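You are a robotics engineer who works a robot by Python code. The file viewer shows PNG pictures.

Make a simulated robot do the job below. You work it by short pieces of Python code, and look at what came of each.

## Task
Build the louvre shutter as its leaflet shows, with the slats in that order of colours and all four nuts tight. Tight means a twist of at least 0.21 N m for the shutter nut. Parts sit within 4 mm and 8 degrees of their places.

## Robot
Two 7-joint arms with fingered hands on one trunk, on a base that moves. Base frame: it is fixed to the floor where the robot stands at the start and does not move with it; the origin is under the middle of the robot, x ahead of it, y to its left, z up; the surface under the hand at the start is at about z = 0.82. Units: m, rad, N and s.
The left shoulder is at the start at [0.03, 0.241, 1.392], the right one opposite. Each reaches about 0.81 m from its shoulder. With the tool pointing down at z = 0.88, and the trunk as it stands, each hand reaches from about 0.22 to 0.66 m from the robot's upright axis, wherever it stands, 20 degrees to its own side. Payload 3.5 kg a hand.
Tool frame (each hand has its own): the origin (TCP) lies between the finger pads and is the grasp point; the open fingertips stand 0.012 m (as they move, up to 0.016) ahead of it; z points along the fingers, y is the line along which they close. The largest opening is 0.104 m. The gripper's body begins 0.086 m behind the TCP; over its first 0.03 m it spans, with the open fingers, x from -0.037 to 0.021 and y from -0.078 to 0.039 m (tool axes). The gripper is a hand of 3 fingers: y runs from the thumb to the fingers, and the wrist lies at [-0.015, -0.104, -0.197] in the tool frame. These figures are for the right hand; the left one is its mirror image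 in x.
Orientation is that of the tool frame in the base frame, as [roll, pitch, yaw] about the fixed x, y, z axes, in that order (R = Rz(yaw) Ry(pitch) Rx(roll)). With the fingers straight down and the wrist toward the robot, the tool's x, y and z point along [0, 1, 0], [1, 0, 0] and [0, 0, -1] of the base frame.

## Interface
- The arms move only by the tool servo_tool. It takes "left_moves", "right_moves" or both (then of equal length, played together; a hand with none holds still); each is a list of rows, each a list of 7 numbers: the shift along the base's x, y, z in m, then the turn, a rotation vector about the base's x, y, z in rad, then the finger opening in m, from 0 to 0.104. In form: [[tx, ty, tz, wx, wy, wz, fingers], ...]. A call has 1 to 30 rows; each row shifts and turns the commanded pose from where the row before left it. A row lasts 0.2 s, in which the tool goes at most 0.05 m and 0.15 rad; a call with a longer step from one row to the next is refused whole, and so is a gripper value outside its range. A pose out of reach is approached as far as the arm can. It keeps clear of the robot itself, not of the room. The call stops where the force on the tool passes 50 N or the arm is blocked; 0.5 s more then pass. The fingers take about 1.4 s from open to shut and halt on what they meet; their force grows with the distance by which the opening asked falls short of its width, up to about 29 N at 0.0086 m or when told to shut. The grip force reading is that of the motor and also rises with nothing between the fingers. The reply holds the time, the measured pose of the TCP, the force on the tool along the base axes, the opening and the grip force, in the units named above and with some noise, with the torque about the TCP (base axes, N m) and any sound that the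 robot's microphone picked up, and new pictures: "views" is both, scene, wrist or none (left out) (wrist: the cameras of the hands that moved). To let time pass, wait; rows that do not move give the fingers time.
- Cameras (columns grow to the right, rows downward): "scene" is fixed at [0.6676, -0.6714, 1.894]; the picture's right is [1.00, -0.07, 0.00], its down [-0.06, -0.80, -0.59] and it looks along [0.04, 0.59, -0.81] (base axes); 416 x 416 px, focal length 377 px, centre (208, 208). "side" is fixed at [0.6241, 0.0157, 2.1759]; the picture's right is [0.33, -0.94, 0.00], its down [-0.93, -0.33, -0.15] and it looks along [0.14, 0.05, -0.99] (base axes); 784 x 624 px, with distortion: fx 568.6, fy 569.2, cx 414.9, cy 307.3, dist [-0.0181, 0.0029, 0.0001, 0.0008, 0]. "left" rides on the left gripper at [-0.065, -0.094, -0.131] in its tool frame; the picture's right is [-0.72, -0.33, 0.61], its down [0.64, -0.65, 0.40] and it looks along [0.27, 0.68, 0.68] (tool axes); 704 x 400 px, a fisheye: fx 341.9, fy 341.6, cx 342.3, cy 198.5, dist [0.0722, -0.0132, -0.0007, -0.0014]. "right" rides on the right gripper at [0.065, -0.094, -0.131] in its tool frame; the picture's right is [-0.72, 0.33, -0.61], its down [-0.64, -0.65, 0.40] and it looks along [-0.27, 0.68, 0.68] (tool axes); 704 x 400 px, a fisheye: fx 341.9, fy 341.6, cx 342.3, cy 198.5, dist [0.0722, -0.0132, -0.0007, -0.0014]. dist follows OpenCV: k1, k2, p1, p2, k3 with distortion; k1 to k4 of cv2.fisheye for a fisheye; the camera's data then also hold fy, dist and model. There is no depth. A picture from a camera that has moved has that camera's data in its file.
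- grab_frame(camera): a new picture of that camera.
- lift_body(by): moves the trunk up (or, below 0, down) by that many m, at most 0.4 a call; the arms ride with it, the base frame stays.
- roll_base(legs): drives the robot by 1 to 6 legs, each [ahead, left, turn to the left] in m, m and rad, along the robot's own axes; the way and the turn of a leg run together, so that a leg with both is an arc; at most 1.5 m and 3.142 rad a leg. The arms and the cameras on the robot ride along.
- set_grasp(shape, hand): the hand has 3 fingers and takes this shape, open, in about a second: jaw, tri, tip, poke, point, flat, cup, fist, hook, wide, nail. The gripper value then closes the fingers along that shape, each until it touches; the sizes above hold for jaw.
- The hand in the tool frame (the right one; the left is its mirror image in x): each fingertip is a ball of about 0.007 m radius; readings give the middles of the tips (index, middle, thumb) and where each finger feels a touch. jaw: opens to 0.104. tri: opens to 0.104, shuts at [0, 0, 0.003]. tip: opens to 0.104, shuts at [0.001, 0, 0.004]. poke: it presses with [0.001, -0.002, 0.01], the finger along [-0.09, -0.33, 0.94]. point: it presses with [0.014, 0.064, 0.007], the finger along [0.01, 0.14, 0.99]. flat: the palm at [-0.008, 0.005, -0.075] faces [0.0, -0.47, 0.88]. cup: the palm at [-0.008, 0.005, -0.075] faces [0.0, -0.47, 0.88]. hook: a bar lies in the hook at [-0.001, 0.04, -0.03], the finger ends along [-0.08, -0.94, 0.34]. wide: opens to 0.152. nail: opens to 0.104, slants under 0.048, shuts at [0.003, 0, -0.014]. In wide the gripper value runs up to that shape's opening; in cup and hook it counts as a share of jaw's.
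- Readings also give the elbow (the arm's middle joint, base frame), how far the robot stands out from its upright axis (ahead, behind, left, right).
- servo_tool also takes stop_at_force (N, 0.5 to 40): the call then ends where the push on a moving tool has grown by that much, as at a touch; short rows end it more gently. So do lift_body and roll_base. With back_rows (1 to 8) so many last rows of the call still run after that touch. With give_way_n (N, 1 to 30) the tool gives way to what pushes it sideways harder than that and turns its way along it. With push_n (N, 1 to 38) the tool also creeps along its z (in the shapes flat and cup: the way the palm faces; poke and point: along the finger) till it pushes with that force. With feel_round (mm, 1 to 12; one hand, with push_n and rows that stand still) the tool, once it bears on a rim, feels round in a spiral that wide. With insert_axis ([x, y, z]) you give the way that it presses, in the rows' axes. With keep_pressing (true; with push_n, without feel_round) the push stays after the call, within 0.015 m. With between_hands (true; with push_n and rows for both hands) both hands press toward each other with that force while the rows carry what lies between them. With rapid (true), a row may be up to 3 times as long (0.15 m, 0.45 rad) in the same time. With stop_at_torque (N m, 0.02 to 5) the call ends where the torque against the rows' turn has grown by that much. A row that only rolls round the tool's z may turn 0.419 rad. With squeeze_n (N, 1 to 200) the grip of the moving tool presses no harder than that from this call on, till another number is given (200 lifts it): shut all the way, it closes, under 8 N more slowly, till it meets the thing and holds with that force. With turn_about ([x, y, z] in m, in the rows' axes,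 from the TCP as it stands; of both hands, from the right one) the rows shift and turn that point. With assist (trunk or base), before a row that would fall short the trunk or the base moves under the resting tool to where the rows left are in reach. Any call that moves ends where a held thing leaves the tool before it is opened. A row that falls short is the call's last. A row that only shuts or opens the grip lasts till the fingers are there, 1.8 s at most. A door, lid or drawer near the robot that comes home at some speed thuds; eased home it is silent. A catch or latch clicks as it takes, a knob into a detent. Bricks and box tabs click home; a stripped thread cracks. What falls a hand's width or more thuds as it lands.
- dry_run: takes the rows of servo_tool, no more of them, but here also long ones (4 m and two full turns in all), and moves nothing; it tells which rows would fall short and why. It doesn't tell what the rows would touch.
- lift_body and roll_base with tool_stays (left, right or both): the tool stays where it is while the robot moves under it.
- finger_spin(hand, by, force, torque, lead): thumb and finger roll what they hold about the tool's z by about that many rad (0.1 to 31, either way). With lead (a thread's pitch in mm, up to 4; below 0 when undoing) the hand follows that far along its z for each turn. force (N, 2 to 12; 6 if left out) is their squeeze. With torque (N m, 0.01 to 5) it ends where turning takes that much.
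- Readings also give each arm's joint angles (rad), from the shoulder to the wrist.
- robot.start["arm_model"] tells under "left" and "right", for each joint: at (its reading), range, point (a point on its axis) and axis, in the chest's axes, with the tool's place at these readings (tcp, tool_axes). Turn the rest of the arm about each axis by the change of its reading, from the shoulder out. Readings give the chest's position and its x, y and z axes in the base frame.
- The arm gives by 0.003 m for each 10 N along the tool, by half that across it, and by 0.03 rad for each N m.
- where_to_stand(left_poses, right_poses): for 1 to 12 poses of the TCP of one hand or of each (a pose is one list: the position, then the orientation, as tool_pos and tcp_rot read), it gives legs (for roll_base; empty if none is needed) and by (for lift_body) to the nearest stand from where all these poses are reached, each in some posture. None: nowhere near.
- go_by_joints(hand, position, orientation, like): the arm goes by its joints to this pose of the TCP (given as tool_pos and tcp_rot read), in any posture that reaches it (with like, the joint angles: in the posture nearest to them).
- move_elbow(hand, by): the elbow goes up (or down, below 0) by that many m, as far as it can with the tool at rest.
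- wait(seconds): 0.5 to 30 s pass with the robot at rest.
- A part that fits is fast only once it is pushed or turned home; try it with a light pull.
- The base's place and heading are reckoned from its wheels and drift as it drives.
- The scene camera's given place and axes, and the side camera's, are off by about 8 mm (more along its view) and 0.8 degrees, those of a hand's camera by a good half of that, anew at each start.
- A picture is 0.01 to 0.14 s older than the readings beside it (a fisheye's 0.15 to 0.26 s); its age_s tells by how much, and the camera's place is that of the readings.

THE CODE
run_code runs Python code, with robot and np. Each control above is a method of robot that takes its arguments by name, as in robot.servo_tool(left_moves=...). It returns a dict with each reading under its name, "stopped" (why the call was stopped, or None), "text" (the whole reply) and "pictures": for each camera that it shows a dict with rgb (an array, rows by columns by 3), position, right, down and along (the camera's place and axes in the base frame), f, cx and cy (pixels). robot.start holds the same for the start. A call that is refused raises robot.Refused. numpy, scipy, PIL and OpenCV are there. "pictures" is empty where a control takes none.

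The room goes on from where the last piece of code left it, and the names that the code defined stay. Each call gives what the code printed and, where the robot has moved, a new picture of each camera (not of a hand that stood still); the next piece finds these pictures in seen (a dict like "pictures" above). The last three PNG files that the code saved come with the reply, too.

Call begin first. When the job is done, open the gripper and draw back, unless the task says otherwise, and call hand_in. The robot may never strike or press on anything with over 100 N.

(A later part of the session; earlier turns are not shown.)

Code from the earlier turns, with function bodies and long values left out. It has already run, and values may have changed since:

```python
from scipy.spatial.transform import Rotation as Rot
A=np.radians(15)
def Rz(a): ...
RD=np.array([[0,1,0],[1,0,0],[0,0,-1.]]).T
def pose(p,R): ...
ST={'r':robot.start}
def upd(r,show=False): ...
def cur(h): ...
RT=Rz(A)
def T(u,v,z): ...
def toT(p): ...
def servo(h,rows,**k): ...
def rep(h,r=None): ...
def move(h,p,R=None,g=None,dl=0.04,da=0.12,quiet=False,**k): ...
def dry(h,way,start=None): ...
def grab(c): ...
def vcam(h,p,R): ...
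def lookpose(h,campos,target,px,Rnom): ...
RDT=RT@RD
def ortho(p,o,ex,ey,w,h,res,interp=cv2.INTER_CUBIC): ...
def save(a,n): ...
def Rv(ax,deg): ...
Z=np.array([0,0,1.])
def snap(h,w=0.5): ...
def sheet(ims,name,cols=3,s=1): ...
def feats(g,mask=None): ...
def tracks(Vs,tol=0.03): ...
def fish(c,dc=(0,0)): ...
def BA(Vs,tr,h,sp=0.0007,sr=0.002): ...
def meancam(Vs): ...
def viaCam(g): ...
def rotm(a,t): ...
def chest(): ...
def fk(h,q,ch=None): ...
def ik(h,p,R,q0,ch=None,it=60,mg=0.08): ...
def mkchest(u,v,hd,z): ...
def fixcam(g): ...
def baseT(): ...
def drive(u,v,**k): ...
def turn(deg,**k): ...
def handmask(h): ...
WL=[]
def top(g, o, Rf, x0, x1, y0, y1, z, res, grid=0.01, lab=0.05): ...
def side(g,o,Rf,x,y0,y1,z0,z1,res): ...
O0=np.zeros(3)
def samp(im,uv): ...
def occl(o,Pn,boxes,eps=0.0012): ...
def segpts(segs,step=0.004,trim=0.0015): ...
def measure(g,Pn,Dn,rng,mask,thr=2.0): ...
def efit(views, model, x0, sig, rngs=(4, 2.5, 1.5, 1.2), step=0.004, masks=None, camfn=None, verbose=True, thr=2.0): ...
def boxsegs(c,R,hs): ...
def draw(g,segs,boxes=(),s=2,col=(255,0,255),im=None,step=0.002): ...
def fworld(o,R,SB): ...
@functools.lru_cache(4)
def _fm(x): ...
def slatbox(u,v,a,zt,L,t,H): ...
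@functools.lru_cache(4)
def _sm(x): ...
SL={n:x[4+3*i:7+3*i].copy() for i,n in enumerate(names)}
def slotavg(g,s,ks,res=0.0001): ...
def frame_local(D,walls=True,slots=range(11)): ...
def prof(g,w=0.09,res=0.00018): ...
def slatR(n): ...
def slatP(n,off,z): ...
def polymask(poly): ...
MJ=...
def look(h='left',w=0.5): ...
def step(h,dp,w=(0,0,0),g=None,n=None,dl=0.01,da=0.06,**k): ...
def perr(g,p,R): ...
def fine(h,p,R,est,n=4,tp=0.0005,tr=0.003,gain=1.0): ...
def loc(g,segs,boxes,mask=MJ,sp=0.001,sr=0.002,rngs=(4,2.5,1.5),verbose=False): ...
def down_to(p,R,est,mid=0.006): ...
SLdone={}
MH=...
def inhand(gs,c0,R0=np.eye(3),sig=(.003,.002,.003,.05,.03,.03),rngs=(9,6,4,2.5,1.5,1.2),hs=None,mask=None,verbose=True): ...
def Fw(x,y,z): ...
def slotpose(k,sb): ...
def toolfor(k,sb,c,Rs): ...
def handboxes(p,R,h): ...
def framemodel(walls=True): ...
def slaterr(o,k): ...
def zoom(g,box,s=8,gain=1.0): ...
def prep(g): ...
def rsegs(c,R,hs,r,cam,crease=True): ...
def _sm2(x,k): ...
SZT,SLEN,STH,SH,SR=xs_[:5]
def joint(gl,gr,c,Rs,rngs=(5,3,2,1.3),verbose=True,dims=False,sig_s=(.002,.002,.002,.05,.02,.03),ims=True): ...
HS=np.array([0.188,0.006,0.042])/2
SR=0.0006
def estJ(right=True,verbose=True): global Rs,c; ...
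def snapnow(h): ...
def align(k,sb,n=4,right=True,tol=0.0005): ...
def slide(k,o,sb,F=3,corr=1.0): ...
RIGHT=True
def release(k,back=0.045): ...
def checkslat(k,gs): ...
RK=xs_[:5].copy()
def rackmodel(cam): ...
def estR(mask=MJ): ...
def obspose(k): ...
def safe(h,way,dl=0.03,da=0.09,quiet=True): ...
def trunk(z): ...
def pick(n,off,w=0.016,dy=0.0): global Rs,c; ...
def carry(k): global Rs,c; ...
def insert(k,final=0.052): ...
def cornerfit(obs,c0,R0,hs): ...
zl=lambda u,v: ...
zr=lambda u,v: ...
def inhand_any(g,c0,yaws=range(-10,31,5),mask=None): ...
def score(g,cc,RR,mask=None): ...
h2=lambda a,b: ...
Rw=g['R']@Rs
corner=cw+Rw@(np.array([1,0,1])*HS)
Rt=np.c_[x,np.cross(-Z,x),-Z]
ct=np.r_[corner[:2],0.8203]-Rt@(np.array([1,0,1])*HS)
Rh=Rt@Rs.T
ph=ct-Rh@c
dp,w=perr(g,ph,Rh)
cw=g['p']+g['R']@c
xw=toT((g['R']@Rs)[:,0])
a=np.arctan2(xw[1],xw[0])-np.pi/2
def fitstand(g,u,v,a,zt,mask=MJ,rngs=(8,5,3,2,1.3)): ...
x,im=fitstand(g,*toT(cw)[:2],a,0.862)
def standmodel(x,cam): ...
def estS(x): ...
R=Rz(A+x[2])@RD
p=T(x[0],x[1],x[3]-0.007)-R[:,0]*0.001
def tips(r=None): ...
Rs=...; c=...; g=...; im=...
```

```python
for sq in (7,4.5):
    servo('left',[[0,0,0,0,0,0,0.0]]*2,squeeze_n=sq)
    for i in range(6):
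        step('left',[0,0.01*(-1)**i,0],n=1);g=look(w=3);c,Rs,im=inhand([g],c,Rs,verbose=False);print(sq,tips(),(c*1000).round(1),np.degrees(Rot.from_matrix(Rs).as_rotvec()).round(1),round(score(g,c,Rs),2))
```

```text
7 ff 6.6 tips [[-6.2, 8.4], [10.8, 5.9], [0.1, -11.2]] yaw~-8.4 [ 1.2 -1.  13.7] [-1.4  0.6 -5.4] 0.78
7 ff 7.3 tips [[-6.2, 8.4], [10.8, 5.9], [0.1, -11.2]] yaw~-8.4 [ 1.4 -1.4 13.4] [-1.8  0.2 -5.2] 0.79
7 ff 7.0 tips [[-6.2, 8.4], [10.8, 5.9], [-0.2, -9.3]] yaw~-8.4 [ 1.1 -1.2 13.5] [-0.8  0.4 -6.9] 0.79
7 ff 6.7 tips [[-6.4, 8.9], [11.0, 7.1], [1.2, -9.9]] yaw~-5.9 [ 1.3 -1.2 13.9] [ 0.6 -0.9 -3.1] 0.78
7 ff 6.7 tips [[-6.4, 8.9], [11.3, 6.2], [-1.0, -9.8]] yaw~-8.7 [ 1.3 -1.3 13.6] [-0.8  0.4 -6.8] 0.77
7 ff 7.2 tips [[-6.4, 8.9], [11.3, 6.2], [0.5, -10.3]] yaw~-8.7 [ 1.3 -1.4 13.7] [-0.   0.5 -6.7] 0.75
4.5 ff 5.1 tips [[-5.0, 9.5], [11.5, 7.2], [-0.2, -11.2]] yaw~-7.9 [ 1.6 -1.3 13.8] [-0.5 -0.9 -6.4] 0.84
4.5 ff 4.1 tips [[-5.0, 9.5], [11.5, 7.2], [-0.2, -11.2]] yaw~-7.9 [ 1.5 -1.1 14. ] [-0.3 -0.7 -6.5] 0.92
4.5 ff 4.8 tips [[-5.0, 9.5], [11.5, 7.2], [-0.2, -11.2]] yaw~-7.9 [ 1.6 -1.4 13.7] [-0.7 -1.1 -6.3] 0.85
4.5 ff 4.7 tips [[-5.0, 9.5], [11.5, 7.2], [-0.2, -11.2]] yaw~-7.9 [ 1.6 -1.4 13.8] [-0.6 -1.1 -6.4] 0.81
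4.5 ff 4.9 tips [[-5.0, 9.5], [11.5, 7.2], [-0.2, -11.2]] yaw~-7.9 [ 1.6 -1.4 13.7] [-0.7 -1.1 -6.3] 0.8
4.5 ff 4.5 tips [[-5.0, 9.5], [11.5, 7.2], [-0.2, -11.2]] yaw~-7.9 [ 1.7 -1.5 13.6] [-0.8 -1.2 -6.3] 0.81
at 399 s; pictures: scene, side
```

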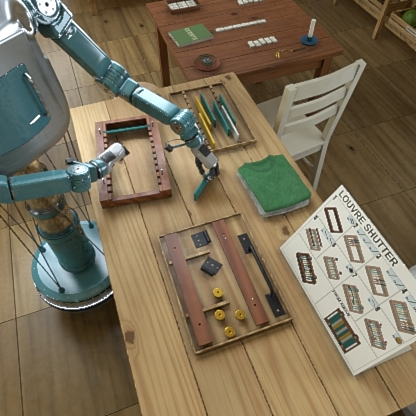

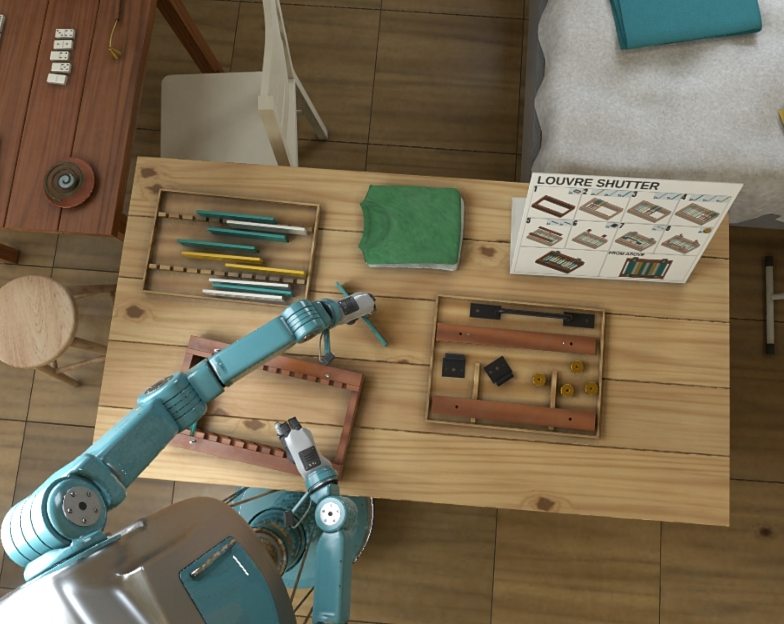

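```python
def gripcheck():
    t=np.array(ST['r']['left_fingertips'])
    if abs(t[2,0])>0.0035 or abs(t[1,1]-t[0,1])>0.0045 or 'left_touch' not in ST['r']: raise RuntimeError('grip off: '+tips())
def estJ(right=True,verbose=True,minscore=0.5):
    global c,Rs
    gl=look();gripcheck();gr=fixcam(snapnow('right')) if right else None
    o=joint(gl,gr,c,Rs,verbose=verbose);s=score(gl,o['c'],o['Rs'])
    if s<0.65:
        c2,R2,_=inhand([gl],c,Rs,verbose=False,rngs=(12,9,6,4,2.5,1.5));o2=joint(gl,gr,c2,R2,verbose=verbose);s2=score(gl,o2['c'],o2['Rs'])
        if s2>s:o,s=o2,s2
    o['score']=s;LAST['o']=o
    if s<minscore: sheet(o['ims'],'a.png',1);raise RuntimeError('poor fit %.2f'%s)
    c,Rs=o['c'],o['Rs'];return o
LAST={}
def carry(k):
    global c,Rs
    p,R=toolfor(k,-0.04,c,Rs)
    safe('left',[(T(0.74,min(0.30,toT(p)[1]+0.03),1.0),Rv(Z,-60)@RDT)]);gripcheck()
    safe('left',[(p+[0.03,0,0.05],R)]);gripcheck()
    g=look();c,Rs,im=inhand([g],c,Rs,verbose=False);s=score(g,c,Rs);print('  carry score %.2f'%s,(c*1000).round(1),np.degrees(Rot.from_matrix(Rs).as_rotvec()).round(1))
    if s<0.6: save(im,'a.png');raise RuntimeError('poor fit')
    safe('left',[toolfor(k,-0.04,c,Rs)]);gripcheck()
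step('left',[0,0,0.12],dl=0.02)
carry(1);o,ok=insert(1);print(ok,o['score'])
if ok: release(1);ims=checkslat(1,[look(),look('right')]);sheet(ims,'a.png',1,0.7)
else: sheet(o['ims'],'a.png',1)
```

```text
carry score 0.96 [ 1.  -0.6 14.5] [ 0.8 -0.1 -7.6]
  slot 1: x 0.38  n(near,far) -2.23 -0.90  s -39.2 -38.8  roll 0.5
  slot 1: x -0.14  n(near,far) 0.44 -0.17  s -16.2 -15.5  roll -0.1
  inhand [ 0.9 -1.  13.9] [ 1.2 -0.3 -7.5] ok
  slot 1: x -0.16  n(near,far) 0.54 -0.04  s -16.4 -15.6  roll -0.1
  slot 1: x 1.28  n(near,far) 0.74 0.25  s -4.1 -5.6  roll -0.2
  slot 1: x -0.23  n(near,far) 0.01 0.56  s -6.1 -6.3  roll -0.1
  inhand [ 0.9 -1.1 13.8] [ 1.2 -0.3 -7.6] ok
  slot 1: x -0.23  n(near,far) 0.01 0.56  s -6.1 -6.3  roll -0.1
  slot 1: x -0.55  n(near,far) -0.45 -0.11  s 9.4 9.6  roll 1.6
   F [ 0.3 -0.4  0.4] inhand [ 1.2 -1.4 13.9] [ 2.6 -0.3 -7.4] dL [ 0.4  0.5  0.1 -3.9  0.7 -0.4]
  slot 1: x 0.36  n(near,far) -0.21 -0.20  s 25.3 26.0  roll 0.8
   F [-0.  -0.8 -0.2] inhand [ 1.  -1.8 13.8] [ 2.6 -0.4 -7.6] dL [ 0.1  1.  -0.1 -3.5  1.4 -0. ]
  slot 1: x -0.79  n(near,far) -0.20 0.23  s 37.9 41.6  roll 0.4
   F [ 1.4 -0.  -0.4] inhand [ 1.2 -1.8 13.8] [ 2.8 -1.7 -7.2] dL [-0.1 -0.5  0.7 -2.3  0.7 -0.9]
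  slot 1: x -5.52  n(near,far) -2.42 -1.55  s 51.9 52.7  roll 9.2
   F [ 0.6 -0.4 -3.3] inhand [-4.1  0.4 15.5] [11.7 -2.  -7. ] dL [-0.7  0.2  0.2 -3.4  0.7 -1. ]
True 0.7878787878787878
  slat 1 depth 47.9 tilt -0.96 deg x 0.0
at 428 s; pictures: scene, left, side, a.png
```

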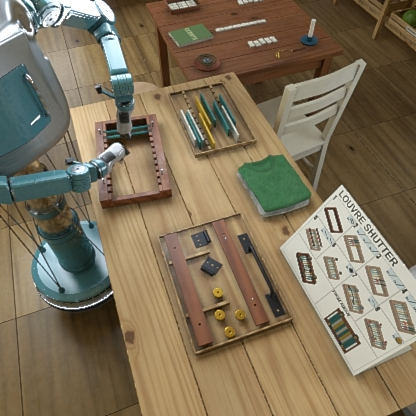

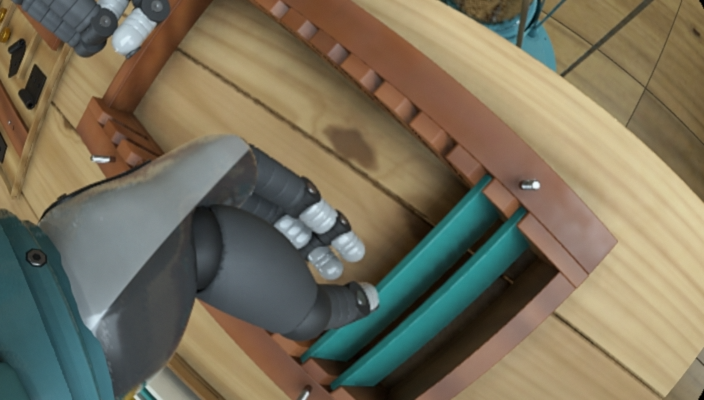

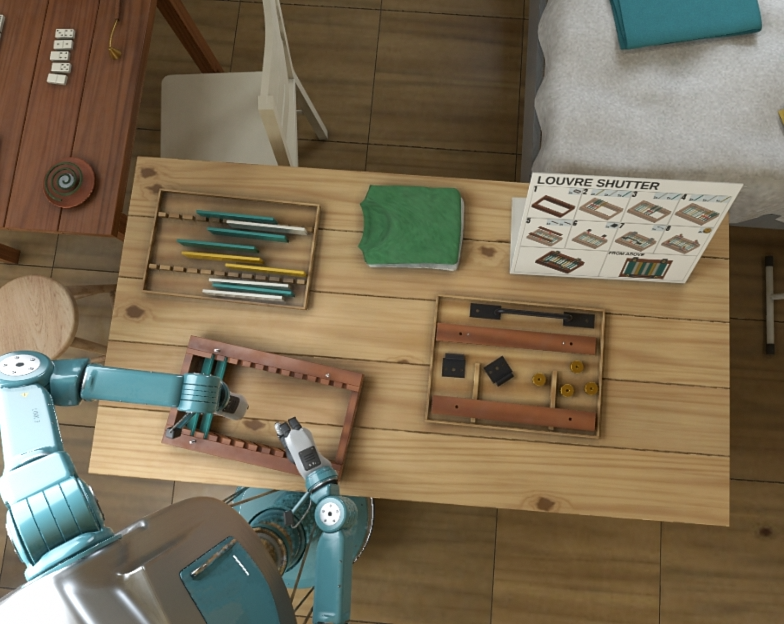

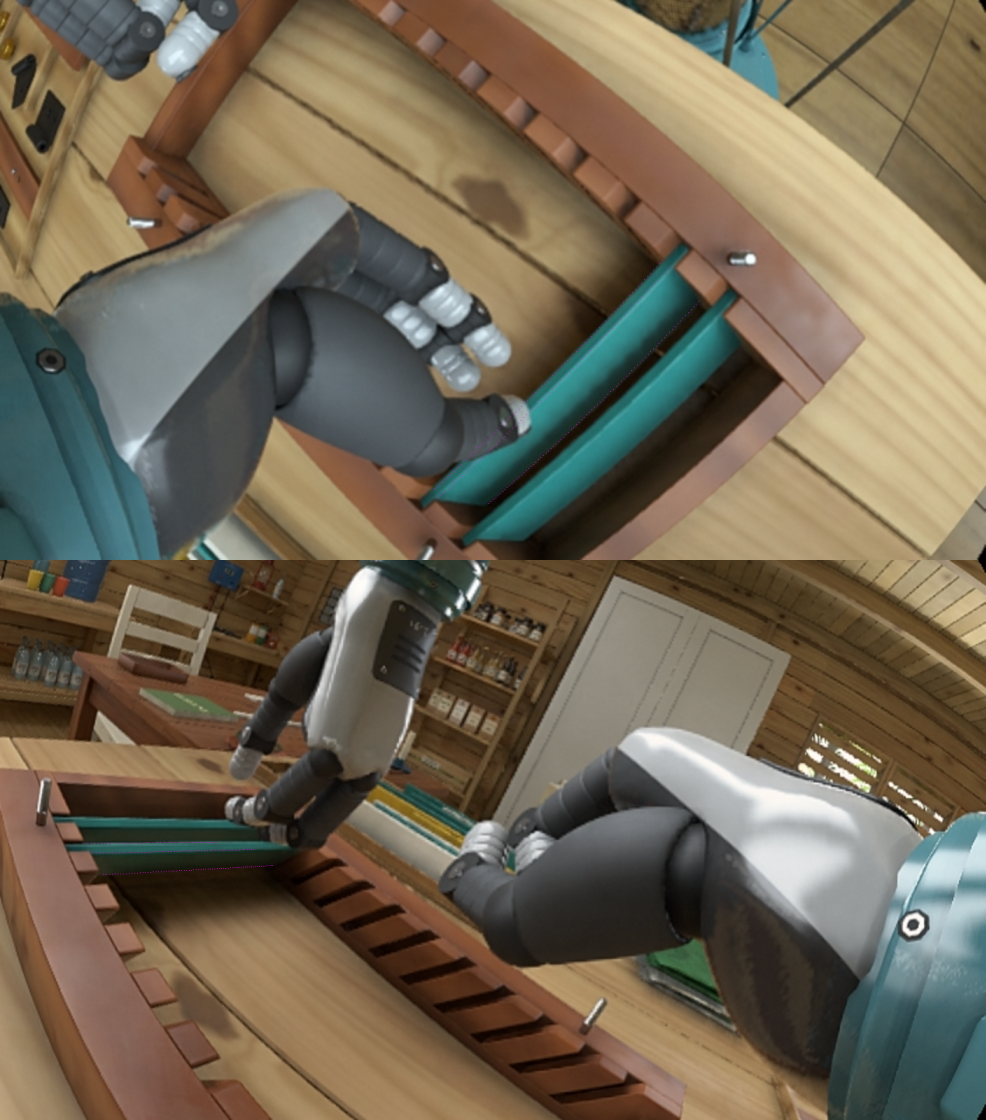

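```python
def insert(k,final=0.0495):
    o,ok=align(k,-0.015,1,RIGHT)
    o,ok=align(k,-0.006,5,RIGHT,tol=0.0006)
    e,roll=slaterr(o,k)
    if np.abs(e[:,1]).max()>0.001 or abs(e[:,0].mean())>0.0008: raise RuntimeError('not aligned')
    o,e,r=slide(k,o,0.010,F=3.5)
    if e[:,2].min()<0.007 or np.abs(e[:,1]).max()>0.0012: return o,False
    o,e,r=slide(k,o,min(0.026,final),F=4,corr=0.7)
    if e[:,2].min()<min(0.026,final)-0.005: return o,False
    s=e[:,2].mean();d=slotpose(k,0)[1][:,2];p0=o['p'].copy()
    for i in range(3):
        if s>final-0.002: break
        r=step('left',d*(final-s),dl=0.002,stop_at_force=4.5)
        g=look();S,B=framemodel();g=loc(g,S,B+[(g['p']+g['R']@c,g['R']@Rs,HS)]+handboxes(*cur('right'),'right'),mask=MH)
        s=e[:,2].mean()+(g['p']-p0)@d;print('   s %.1f'%(s*1000),'F',(slotpose(k,0)[1].T@np.array(ST['r']['left_mean force'])).round(1))
        if s>0.046: break
    return o,s>min(0.044,final-0.004)
sheet([top(WL[i],O0,RT,0.76,1.06,0.10,0.56,0.838,0.0006) for i in (0,1,3,6)],'a.png',2)
```

```text
at 428 s; pictures: a.png
```

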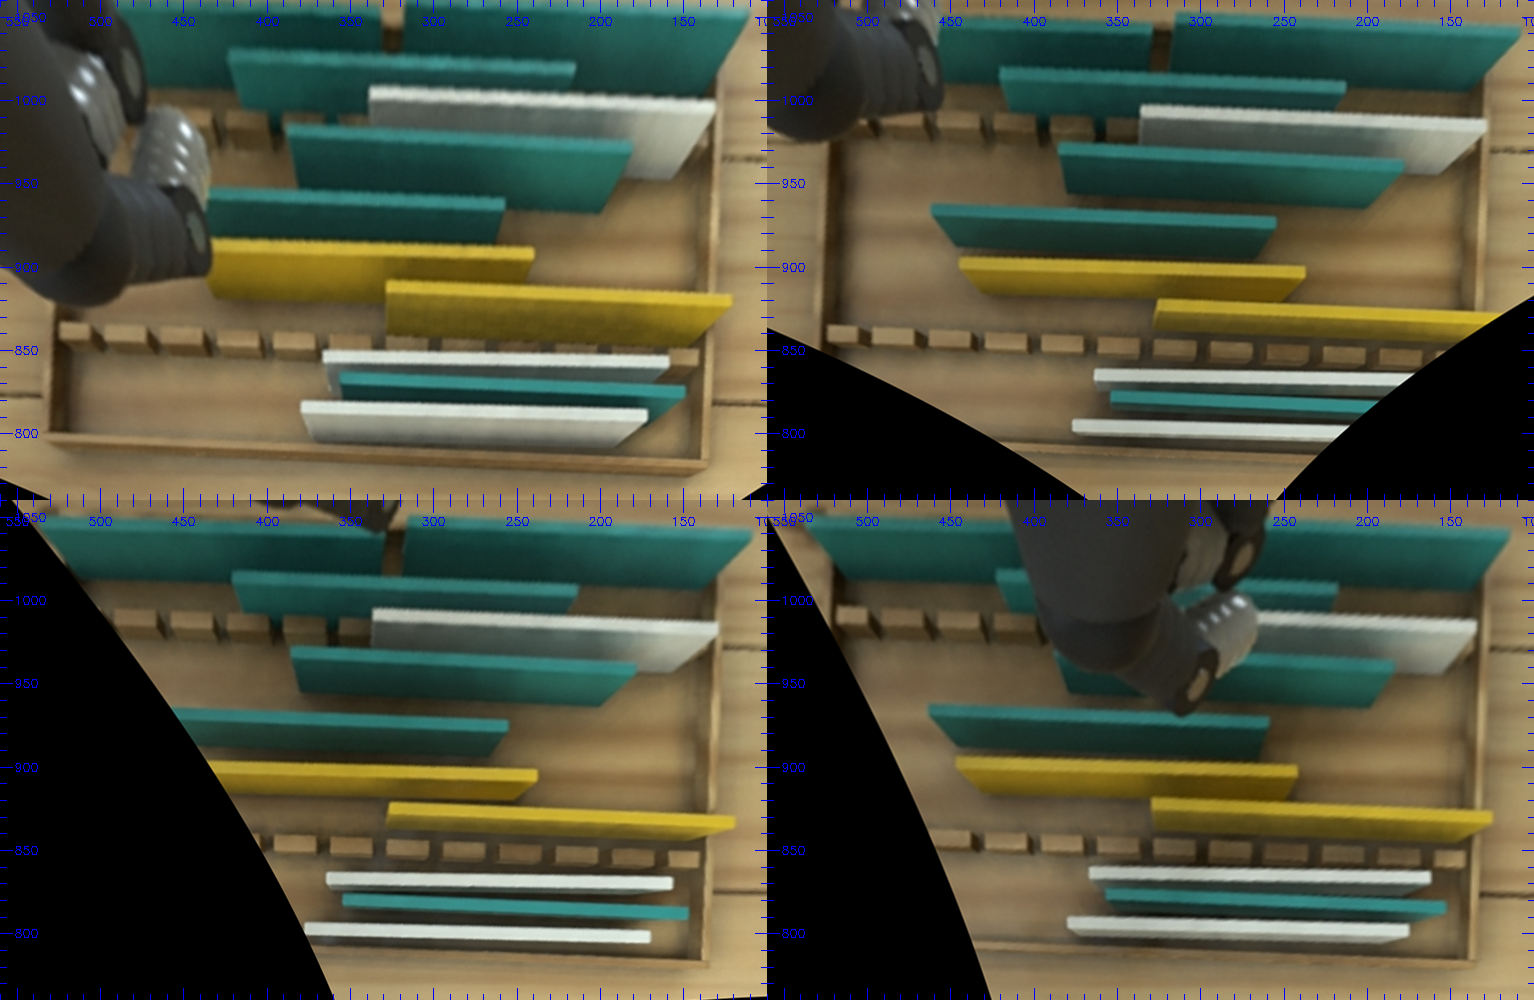

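```python
def Rx(d): return Rv([1,0,0],d)
p,R=cur('left');safe('left',[(p+[0.04,0,0.06],R),(T(0.74,0.32,1.0),Rv(Z,-50)@RDT),(T(0.80,0.36,0.96),RDT)])
upd(robot.set_grasp(shape='tip',hand='left'));servo('left',[[0,0,0,0,0,0,0.014]]);upd(robot.wait(seconds=0.5));print(ST['r']['left_fingertips'])
def refit(ns,gs,rngs=(4,2.5,1.5),sig=(.002,.003,.02),mask=MJ):
    # refit the listed slats and the view poses together, the others held fixed
    nv=len(gs);N=3*len(ns)
    def cf(x,k): d=x[N+6*k:N+6*k+6];return dict(vcam(gs[k]['hand'],gs[k]['p']+d[:3],Rot.from_rotvec(d[3:]).as_matrix()@gs[k]['R']),rgb=gs[k]['rgb'],f32b=prep(gs[k]))
    def m(x,k):
        B=[slatbox(*(x[3*ns.index(n):3*ns.index(n)+3] if n in ns else SL[n]),*RK[:4]) for n in SL]
        return np.array(sum([rsegs(*b,RK[4],gs[k]['position']) for b in B],[])),[(c_,R_,h_-0.0002) for c_,R_,h_ in B]
    x0=np.r_[np.concatenate([SL[n] for n in ns]),np.zeros(6*nv)]
    x,sd=efit(gs,m,x0,list(sig)*len(ns)+([.0007]*3+[.002]*3)*nv,rngs=rngs,masks=[mask]*nv,camfn=cf)
    for i,n in enumerate(ns): print('  ',n,(x[3*i:3*i+2]*1000).round(1),np.degrees(x[3*i+2]).round(2),'moved',((x[3*i:3*i+2]-SL[n][:2])*1000).round(1));SL[n]=x[3*i:3*i+3].copy()
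    return [draw(cf(x,k),*m(x,k)) for k in range(nv)]
n='J';off=0.0865;R=slatR(n)@Rx(-5);p=slatP(n,off,SZT-0.001)
safe('left',[(p+[0,0,0.03],R)])
g=fine('left',p+[0,0,0.018],R,estR,n=3,tp=0.0007,tr=0.005)
g=down_to(p,R,estR)
im1=draw(g,*rackmodel(g['position']));save(im1,'a.png')
```

```text
[[-0.001, 0.0138, 0.0041], [0.0082, -0.0042, -0.046], [0.0006, -0.0149, 0.0026]]
  fine 0 [ -0.14   1.55 -11.52] [ 1.4 -0.9  0.4] dx [-0.1 -0.4  0.2  2.2  0.9  2.2]
  fine 1 [-0.94  0.95 -0.75] [ 2.6 -0.9  1.4] dx [-0.5 -0.4  0.6  1.1  0.5  1.2]
  fine 2 [-0.2  -0.47  0.19] [-6.1  1.6  0.6] dx [-0.3 -0.2  0.4  1.5  0.1  1.3]
  fine 3 [-0.09 -0.37  0.28] [ 2.4 -1.6  0.5] dx [-0.5 -0.5  1.   1.3  0.5  0.3]
  at mid [-0.54 -0.96 -7.26] [ 1.9 -0.8  0.2]
  at end [ 1.21  1.03 -0.15] [ 1.4 -0.9 -1.1]
at 446 s; pictures: scene, left, side, a.png
```

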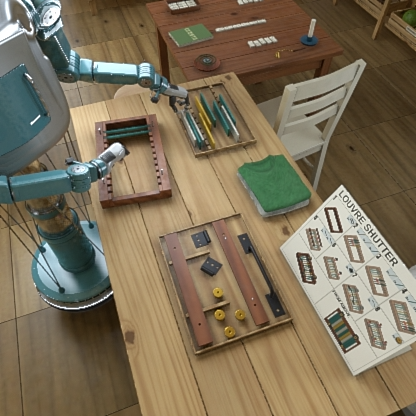

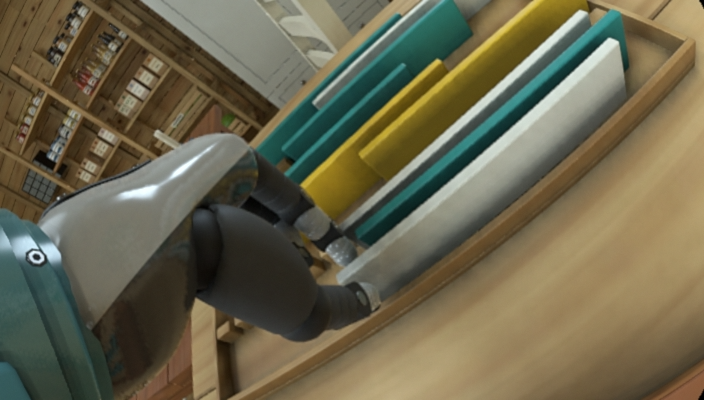

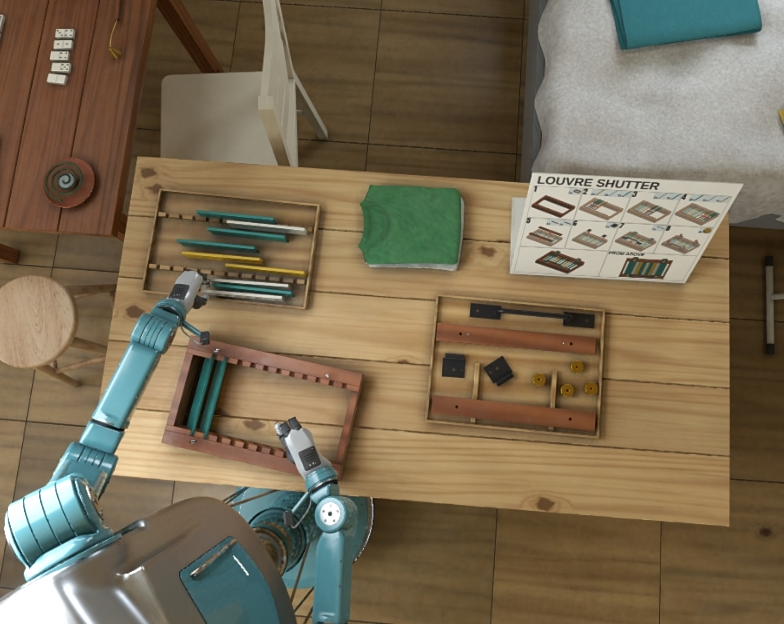

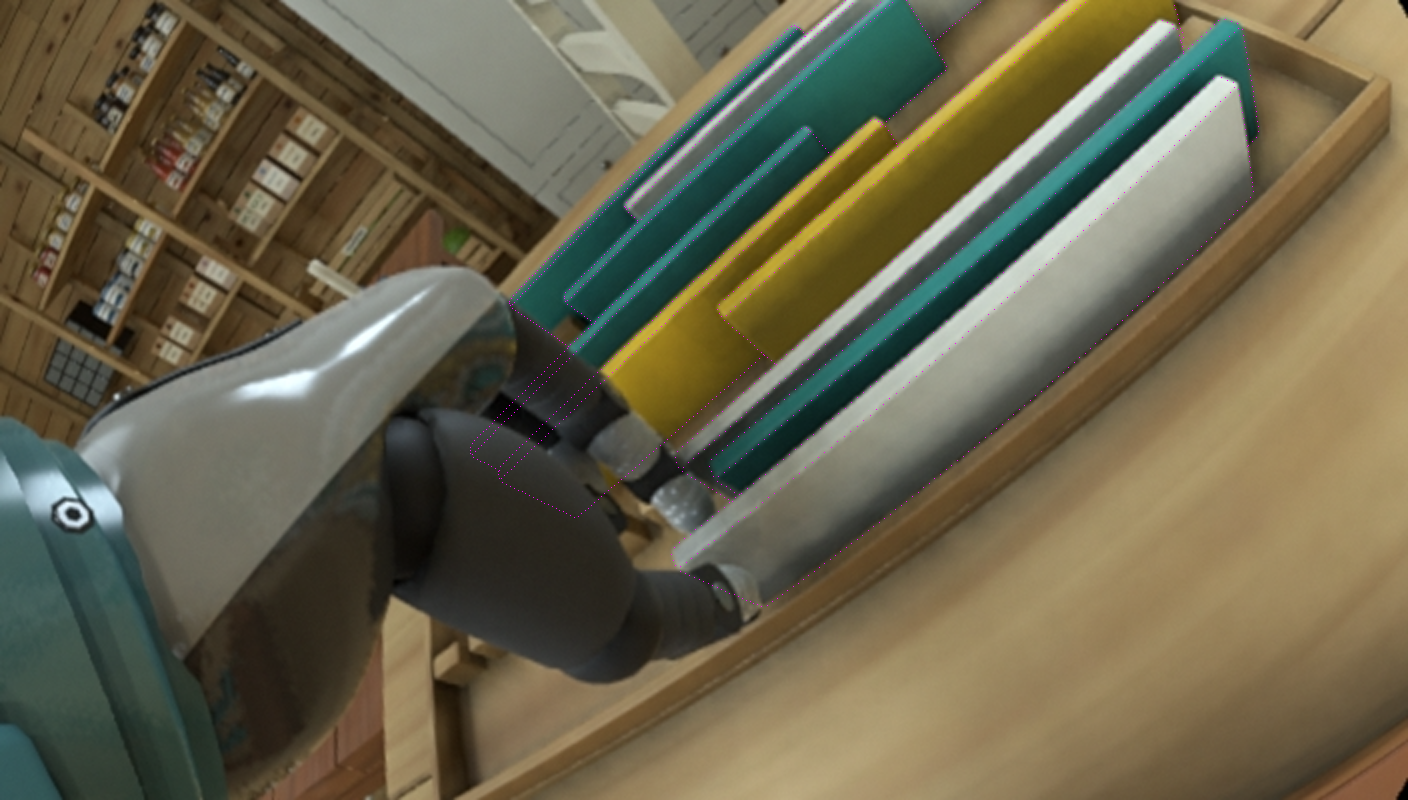

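```python
dp,w=perr(g,p,R);step('left',dp*0.7,n=1);g=estR();print((toT(perr(g,p,R)[0])*1000).round(2))
r=servo('left',[[0,0,0,0,0,0,0.010],[0,0,0,0,0,0,0.0],[0,0,0,0,0,0,0.0]],squeeze_n=2.5);r=upd(robot.wait(seconds=0.5));print(r['left_finger_force'],r['left_fingertips'],r.get('left_touch'))
def dirv(deg): return RT@Rz(np.radians(deg))@np.array([0,1.,0])
r=step('left',dirv(-3)*0.02+[0,0,0.001],dl=0.002,stop_at_force=3)
SL[n][:2]+=toT(dirv(-3)*0.02)[:2]
g=look();ims=refit([n,'I','H'],[g]);save(ims[0],'a.png');print(ST['r'].get('left_touch'))
```

```text
[-0.08  0.29 -0.3 ]
2.7 [[-0.0014, 0.0083, 0.0049], [0.0085, -0.0032, -0.0508], [0.0005, -0.0099, 0.003]] [[-0.0007, 0.004, 0.0044], None, [0.0005, -0.003, 0.0048]]
efit n 796 med px 0.20 inl 0.85
   J [802.5 301.7] -2.15 moved [0.4 1.3]
   I [815.5 262. ] -2.36 moved [0.2 2. ]
   H [829.3 268.1] -0.92 moved [ 0.1 -0.4]
[[-0.0015, 0.0048, 0.0042], None, [-0.0001, -0.0029, 0.0047]]
at 452 s; pictures: scene, left, side, a.png
```

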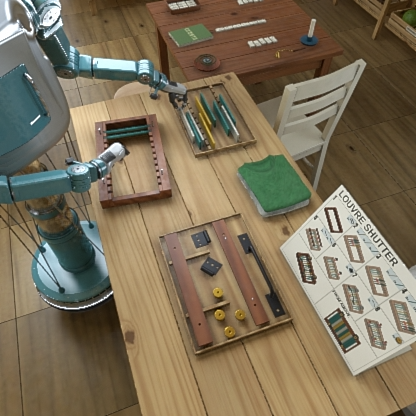

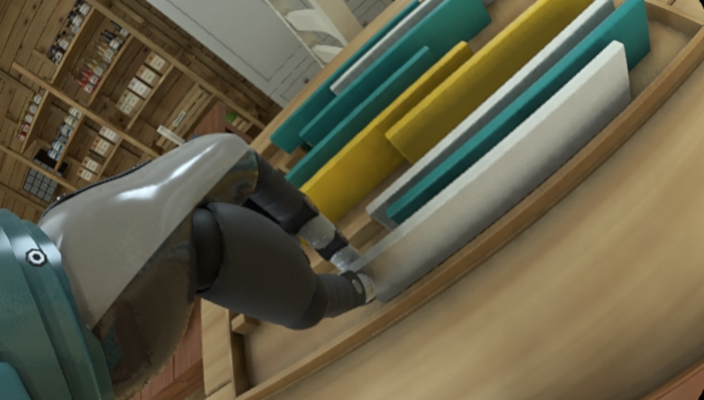

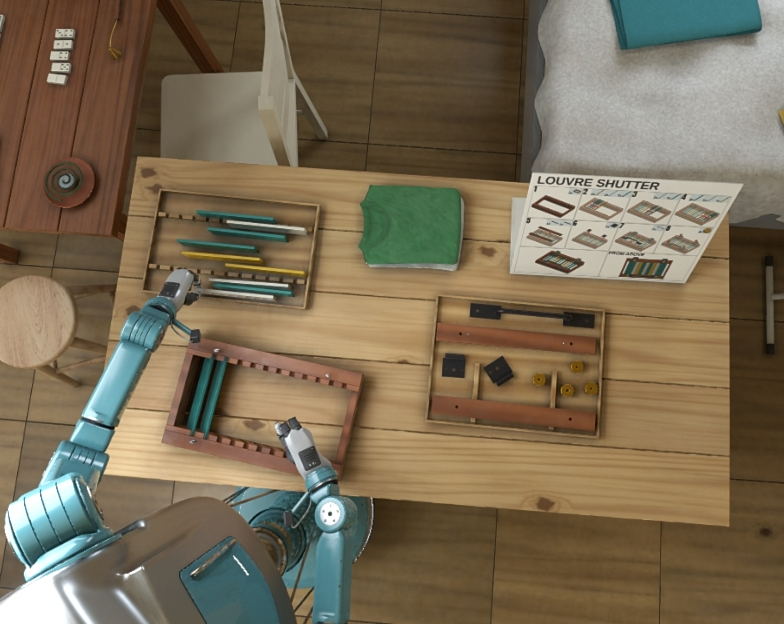

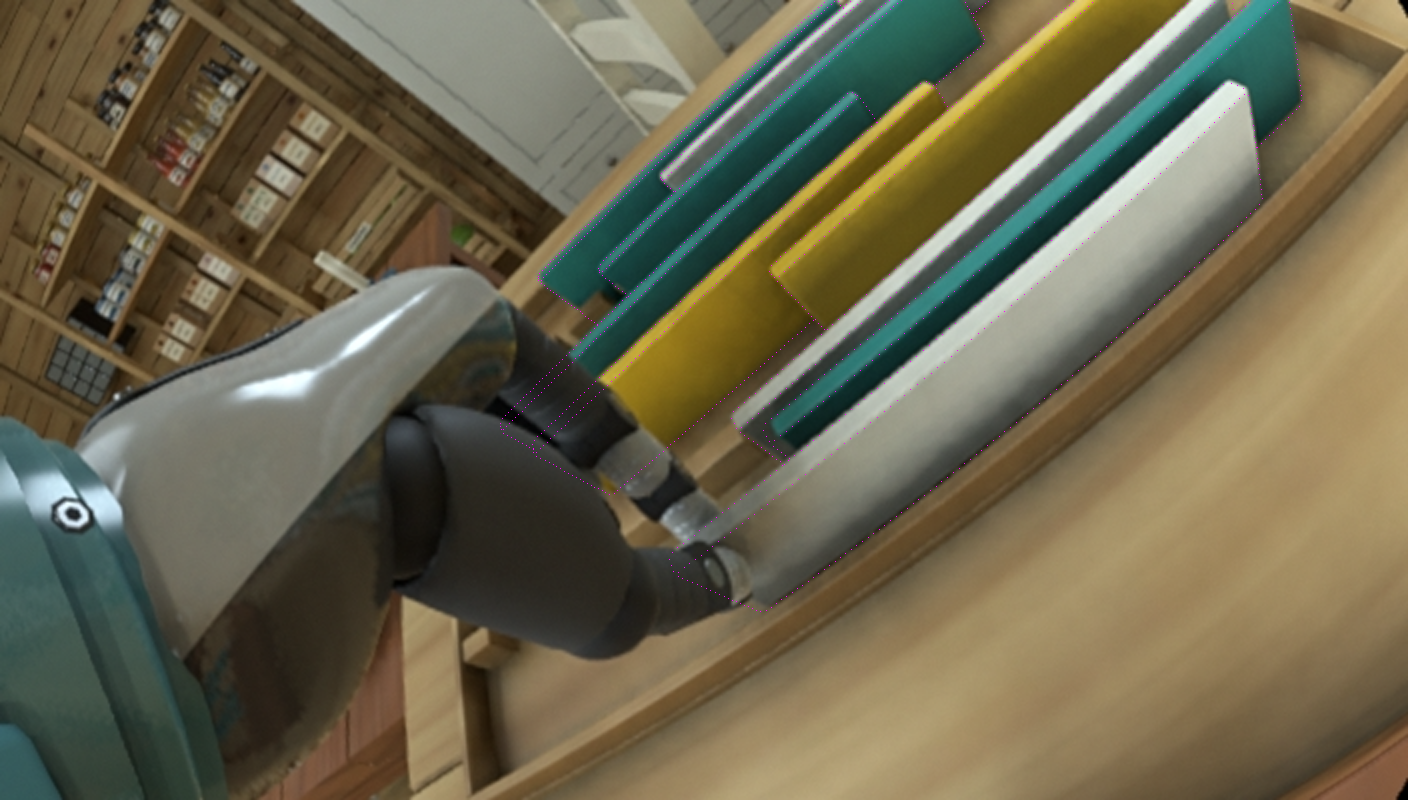

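```python
def pullsteps(n,deg,dist,k=3):
    for i in range(k):
        r=step('left',dirv(deg)*dist/k,dl=0.003,stop_at_force=3);SL[n][:2]+=toT(dirv(deg)*dist/k)[:2]
        g=look();ims=refit([n],[g]);t=ST['r'].get('left_touch');print('   z',g['p'][2].round(4),t)
        if r['stopped'] or not t or t[0] is None or t[2] is None: save(ims[0],'a.png');raise RuntimeError('pull')
    return g
def letgo(n,g,z):
    step('left',[0,0,z-g['p'][2]],n=1,stop_at_force=3)
    servo('left',[[0,0,0,0,0,0,w] for w in (0.004,0.008,0.012,0.016)]);upd(robot.wait(seconds=0.5))
    step('left',[0,0,0.02],dl=0.005);step('left',[0,0,0.04],dl=0.02)
    g=look();return refit([n],[g])
g=pullsteps('J',-3,0.095);ims=letgo('J',g,SZT-0.001);save(ims[0],'a.png')
```

```text
efit n 699 med px 0.20 inl 0.88
   J [803.1 335.6] -2.18 moved [-1.   2.2]
   z 0.8667 [[-0.0005, 0.0026, 0.0034], None, [0.0004, -0.0036, 0.0028]]
efit n 669 med px 0.25 inl 0.84
   J [803.8 367. ] -2.17 moved [-1.  -0.2]
   z 0.8664 [[-0.0011, 0.0038, 0.0034], None, [-0.0004, -0.0045, 0.0031]]
efit n 560 med px 0.24 inl 0.80
   J [804.9 398.1] -2.11 moved [-0.6 -0.5]
   z 0.8664 [[-0.0006, 0.003, 0.0036], None, [-0.0001, -0.0036, 0.0032]]
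efit n 980 med px 0.14 inl 0.91
   J [803.7 394.5] -2.95 moved [-1.2 -3.6]
at 466 s; pictures: scene, left, side, a.png
```

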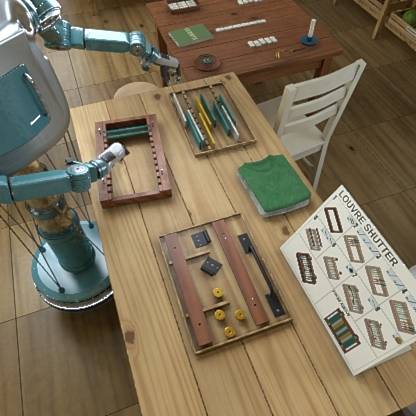

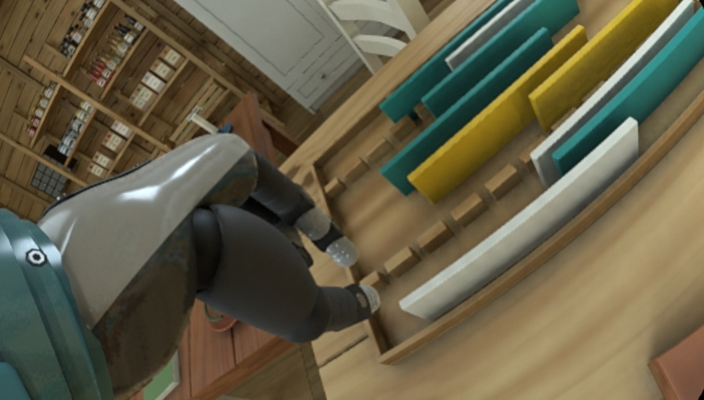

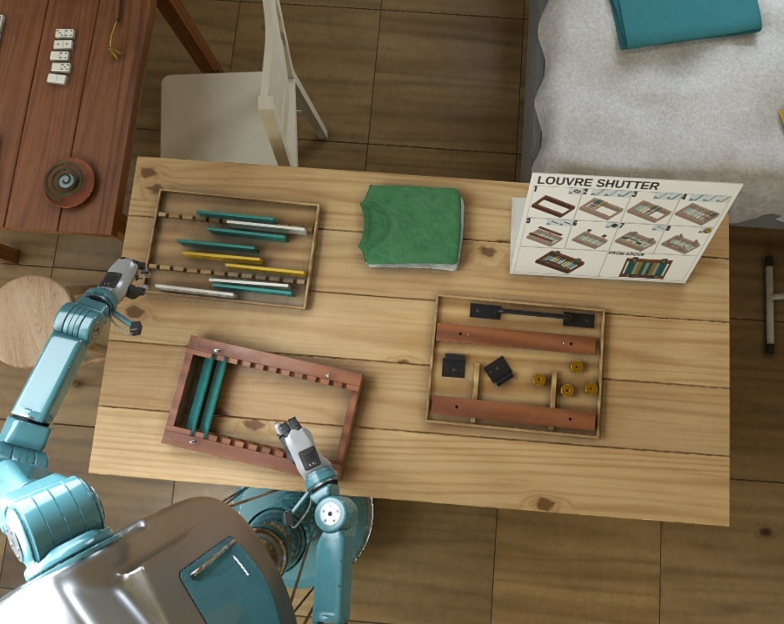

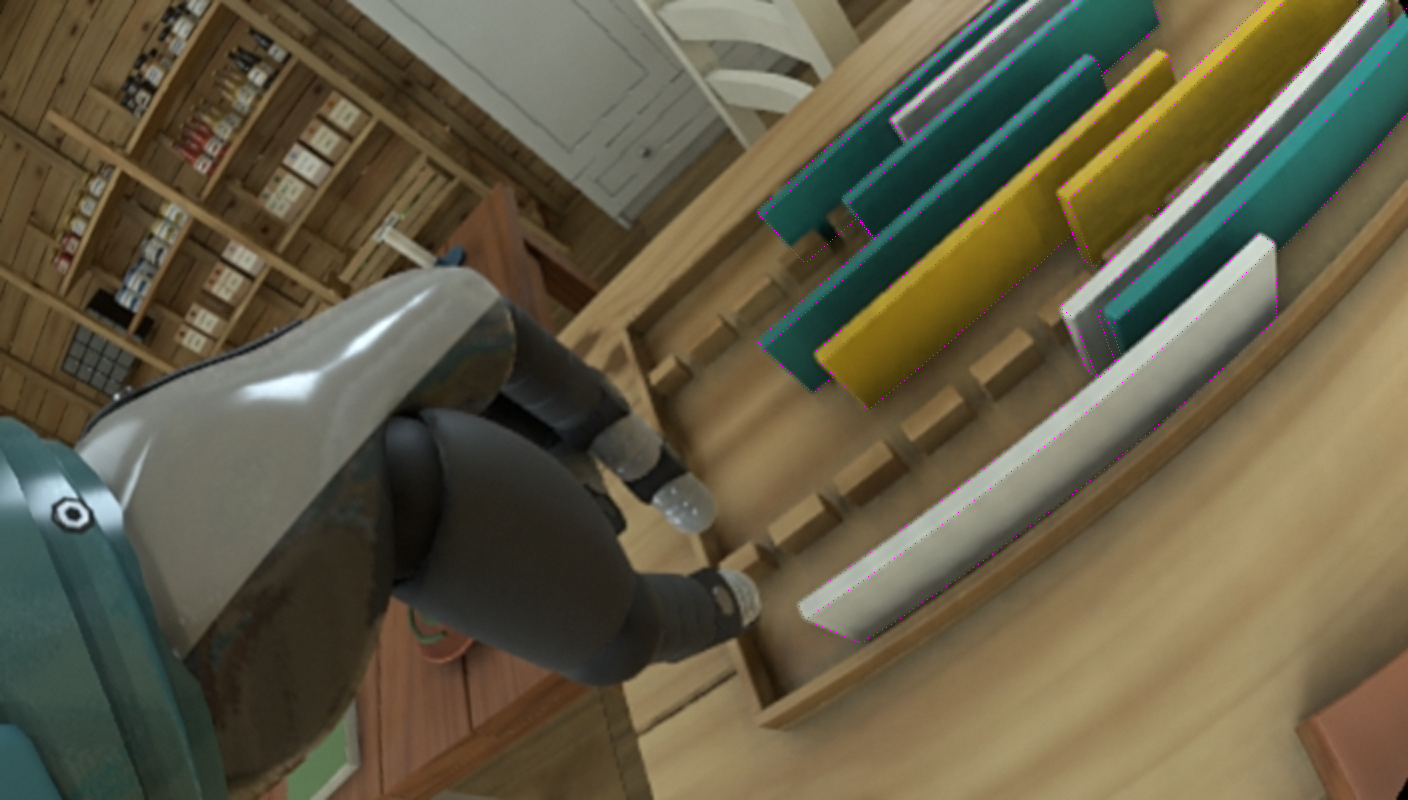

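```python
def pick(n,off,w=0.016,dy=0.0,depth=0.007,sq=5,pre=3,tilt=0):
    global c,Rs
    R=slatR(n)@Rz(np.radians(pre))@Rx(tilt);sh=slatR(n)[:,1]*dy;zg=SZT-depth
    servo('left',[[0,0,0,0,0,0,w]])
    safe('left',[(slatP(n,off,0.93)+sh,R),(slatP(n,off,0.89)+sh,R)])
    g=fine('left',slatP(n,off,0.883)+sh,R,estR,n=2,tp=0.0008,tr=0.008)
    g=down_to(slatP(n,off,zg)+sh,R,estR)
    if np.linalg.norm(g['p']-slatP(n,off,zg)-sh)>0.0025: raise RuntimeError('not down')
    if dy: step('left',-sh,n=1)
    r=servo('left',[[0,0,0,0,0,0,0.011],[0,0,0,0,0,0,0.0],[0,0,0,0,0,0,0.0]],squeeze_n=sq);upd(robot.wait(seconds=0.5));print('  grip',tips())
    gripcheck()
    step('left',[0,0,0.012],dl=0.004);step('left',[0,0,0.06],dl=0.015)
    b=slatbox(*SL[n],*RK[:4]);c0=g['R'].T@(b[0]+sh*0-g['p']);R0=g['R'].T@b[1]@Rz(np.radians(-pre))
    SLdone[n]=SL.pop(n)
    g2=look();c,Rs,im=inhand([g2],c0,R0,verbose=False);s=score(g2,c,Rs);print('  picked score %.2f'%s,(c*1000).round(1),np.degrees(Rot.from_matrix(Rs).as_rotvec()).round(1),tips())
    if SL:
        S,B=rackmodel(g2['position']);im=draw(g2,S,B+[(g2['p']+g2['R']@c,g2['R']@Rs,HS)],im=im,col=(0,255,0))
    return g,im
upd(robot.set_grasp(shape='jaw',hand='left'))
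g,im=pick('J',0.0);save(im,'a.png')
```

```text
fine 0 [ 0.14  2.18 -6.01] [-6.2 -4.6 -4. ] dx [-0.8 -0.1  0.3  1.1 -0.6  1.1]
  fine 1 [ 0.89  0.51 -0.73] [-4.8  4.3  3.5] dx [ 0.2 -0.8 -0.2  2.6  0.3  3. ]
  fine 2 [-0.51 -0.08  0.31] [4.1 1.9 4.1] dx [-0.4 -1.1  1.2  2.   0.2  0.7]
  at mid [-0.41  0.31 -5.02] [ 1.3 -6.7 -5.6]
  at end [-0.57  0.44  0.09] [3.3 1.7 2. ]
  grip ff 5.0 tips [[-5.8, 9.1], [9.9, 8.0], [-0.6, -8.5]] yaw~-4.0
  picked score 0.89 [ 0.9 -0.2 13.2] [ 0.2  0.5 -3.6] ff 4.6 tips [[-5.8, 9.1], [9.9, 8.0], [-0.6, -8.5]] yaw~-4.0
at 482 s; pictures: scene, left, side, a.png
```

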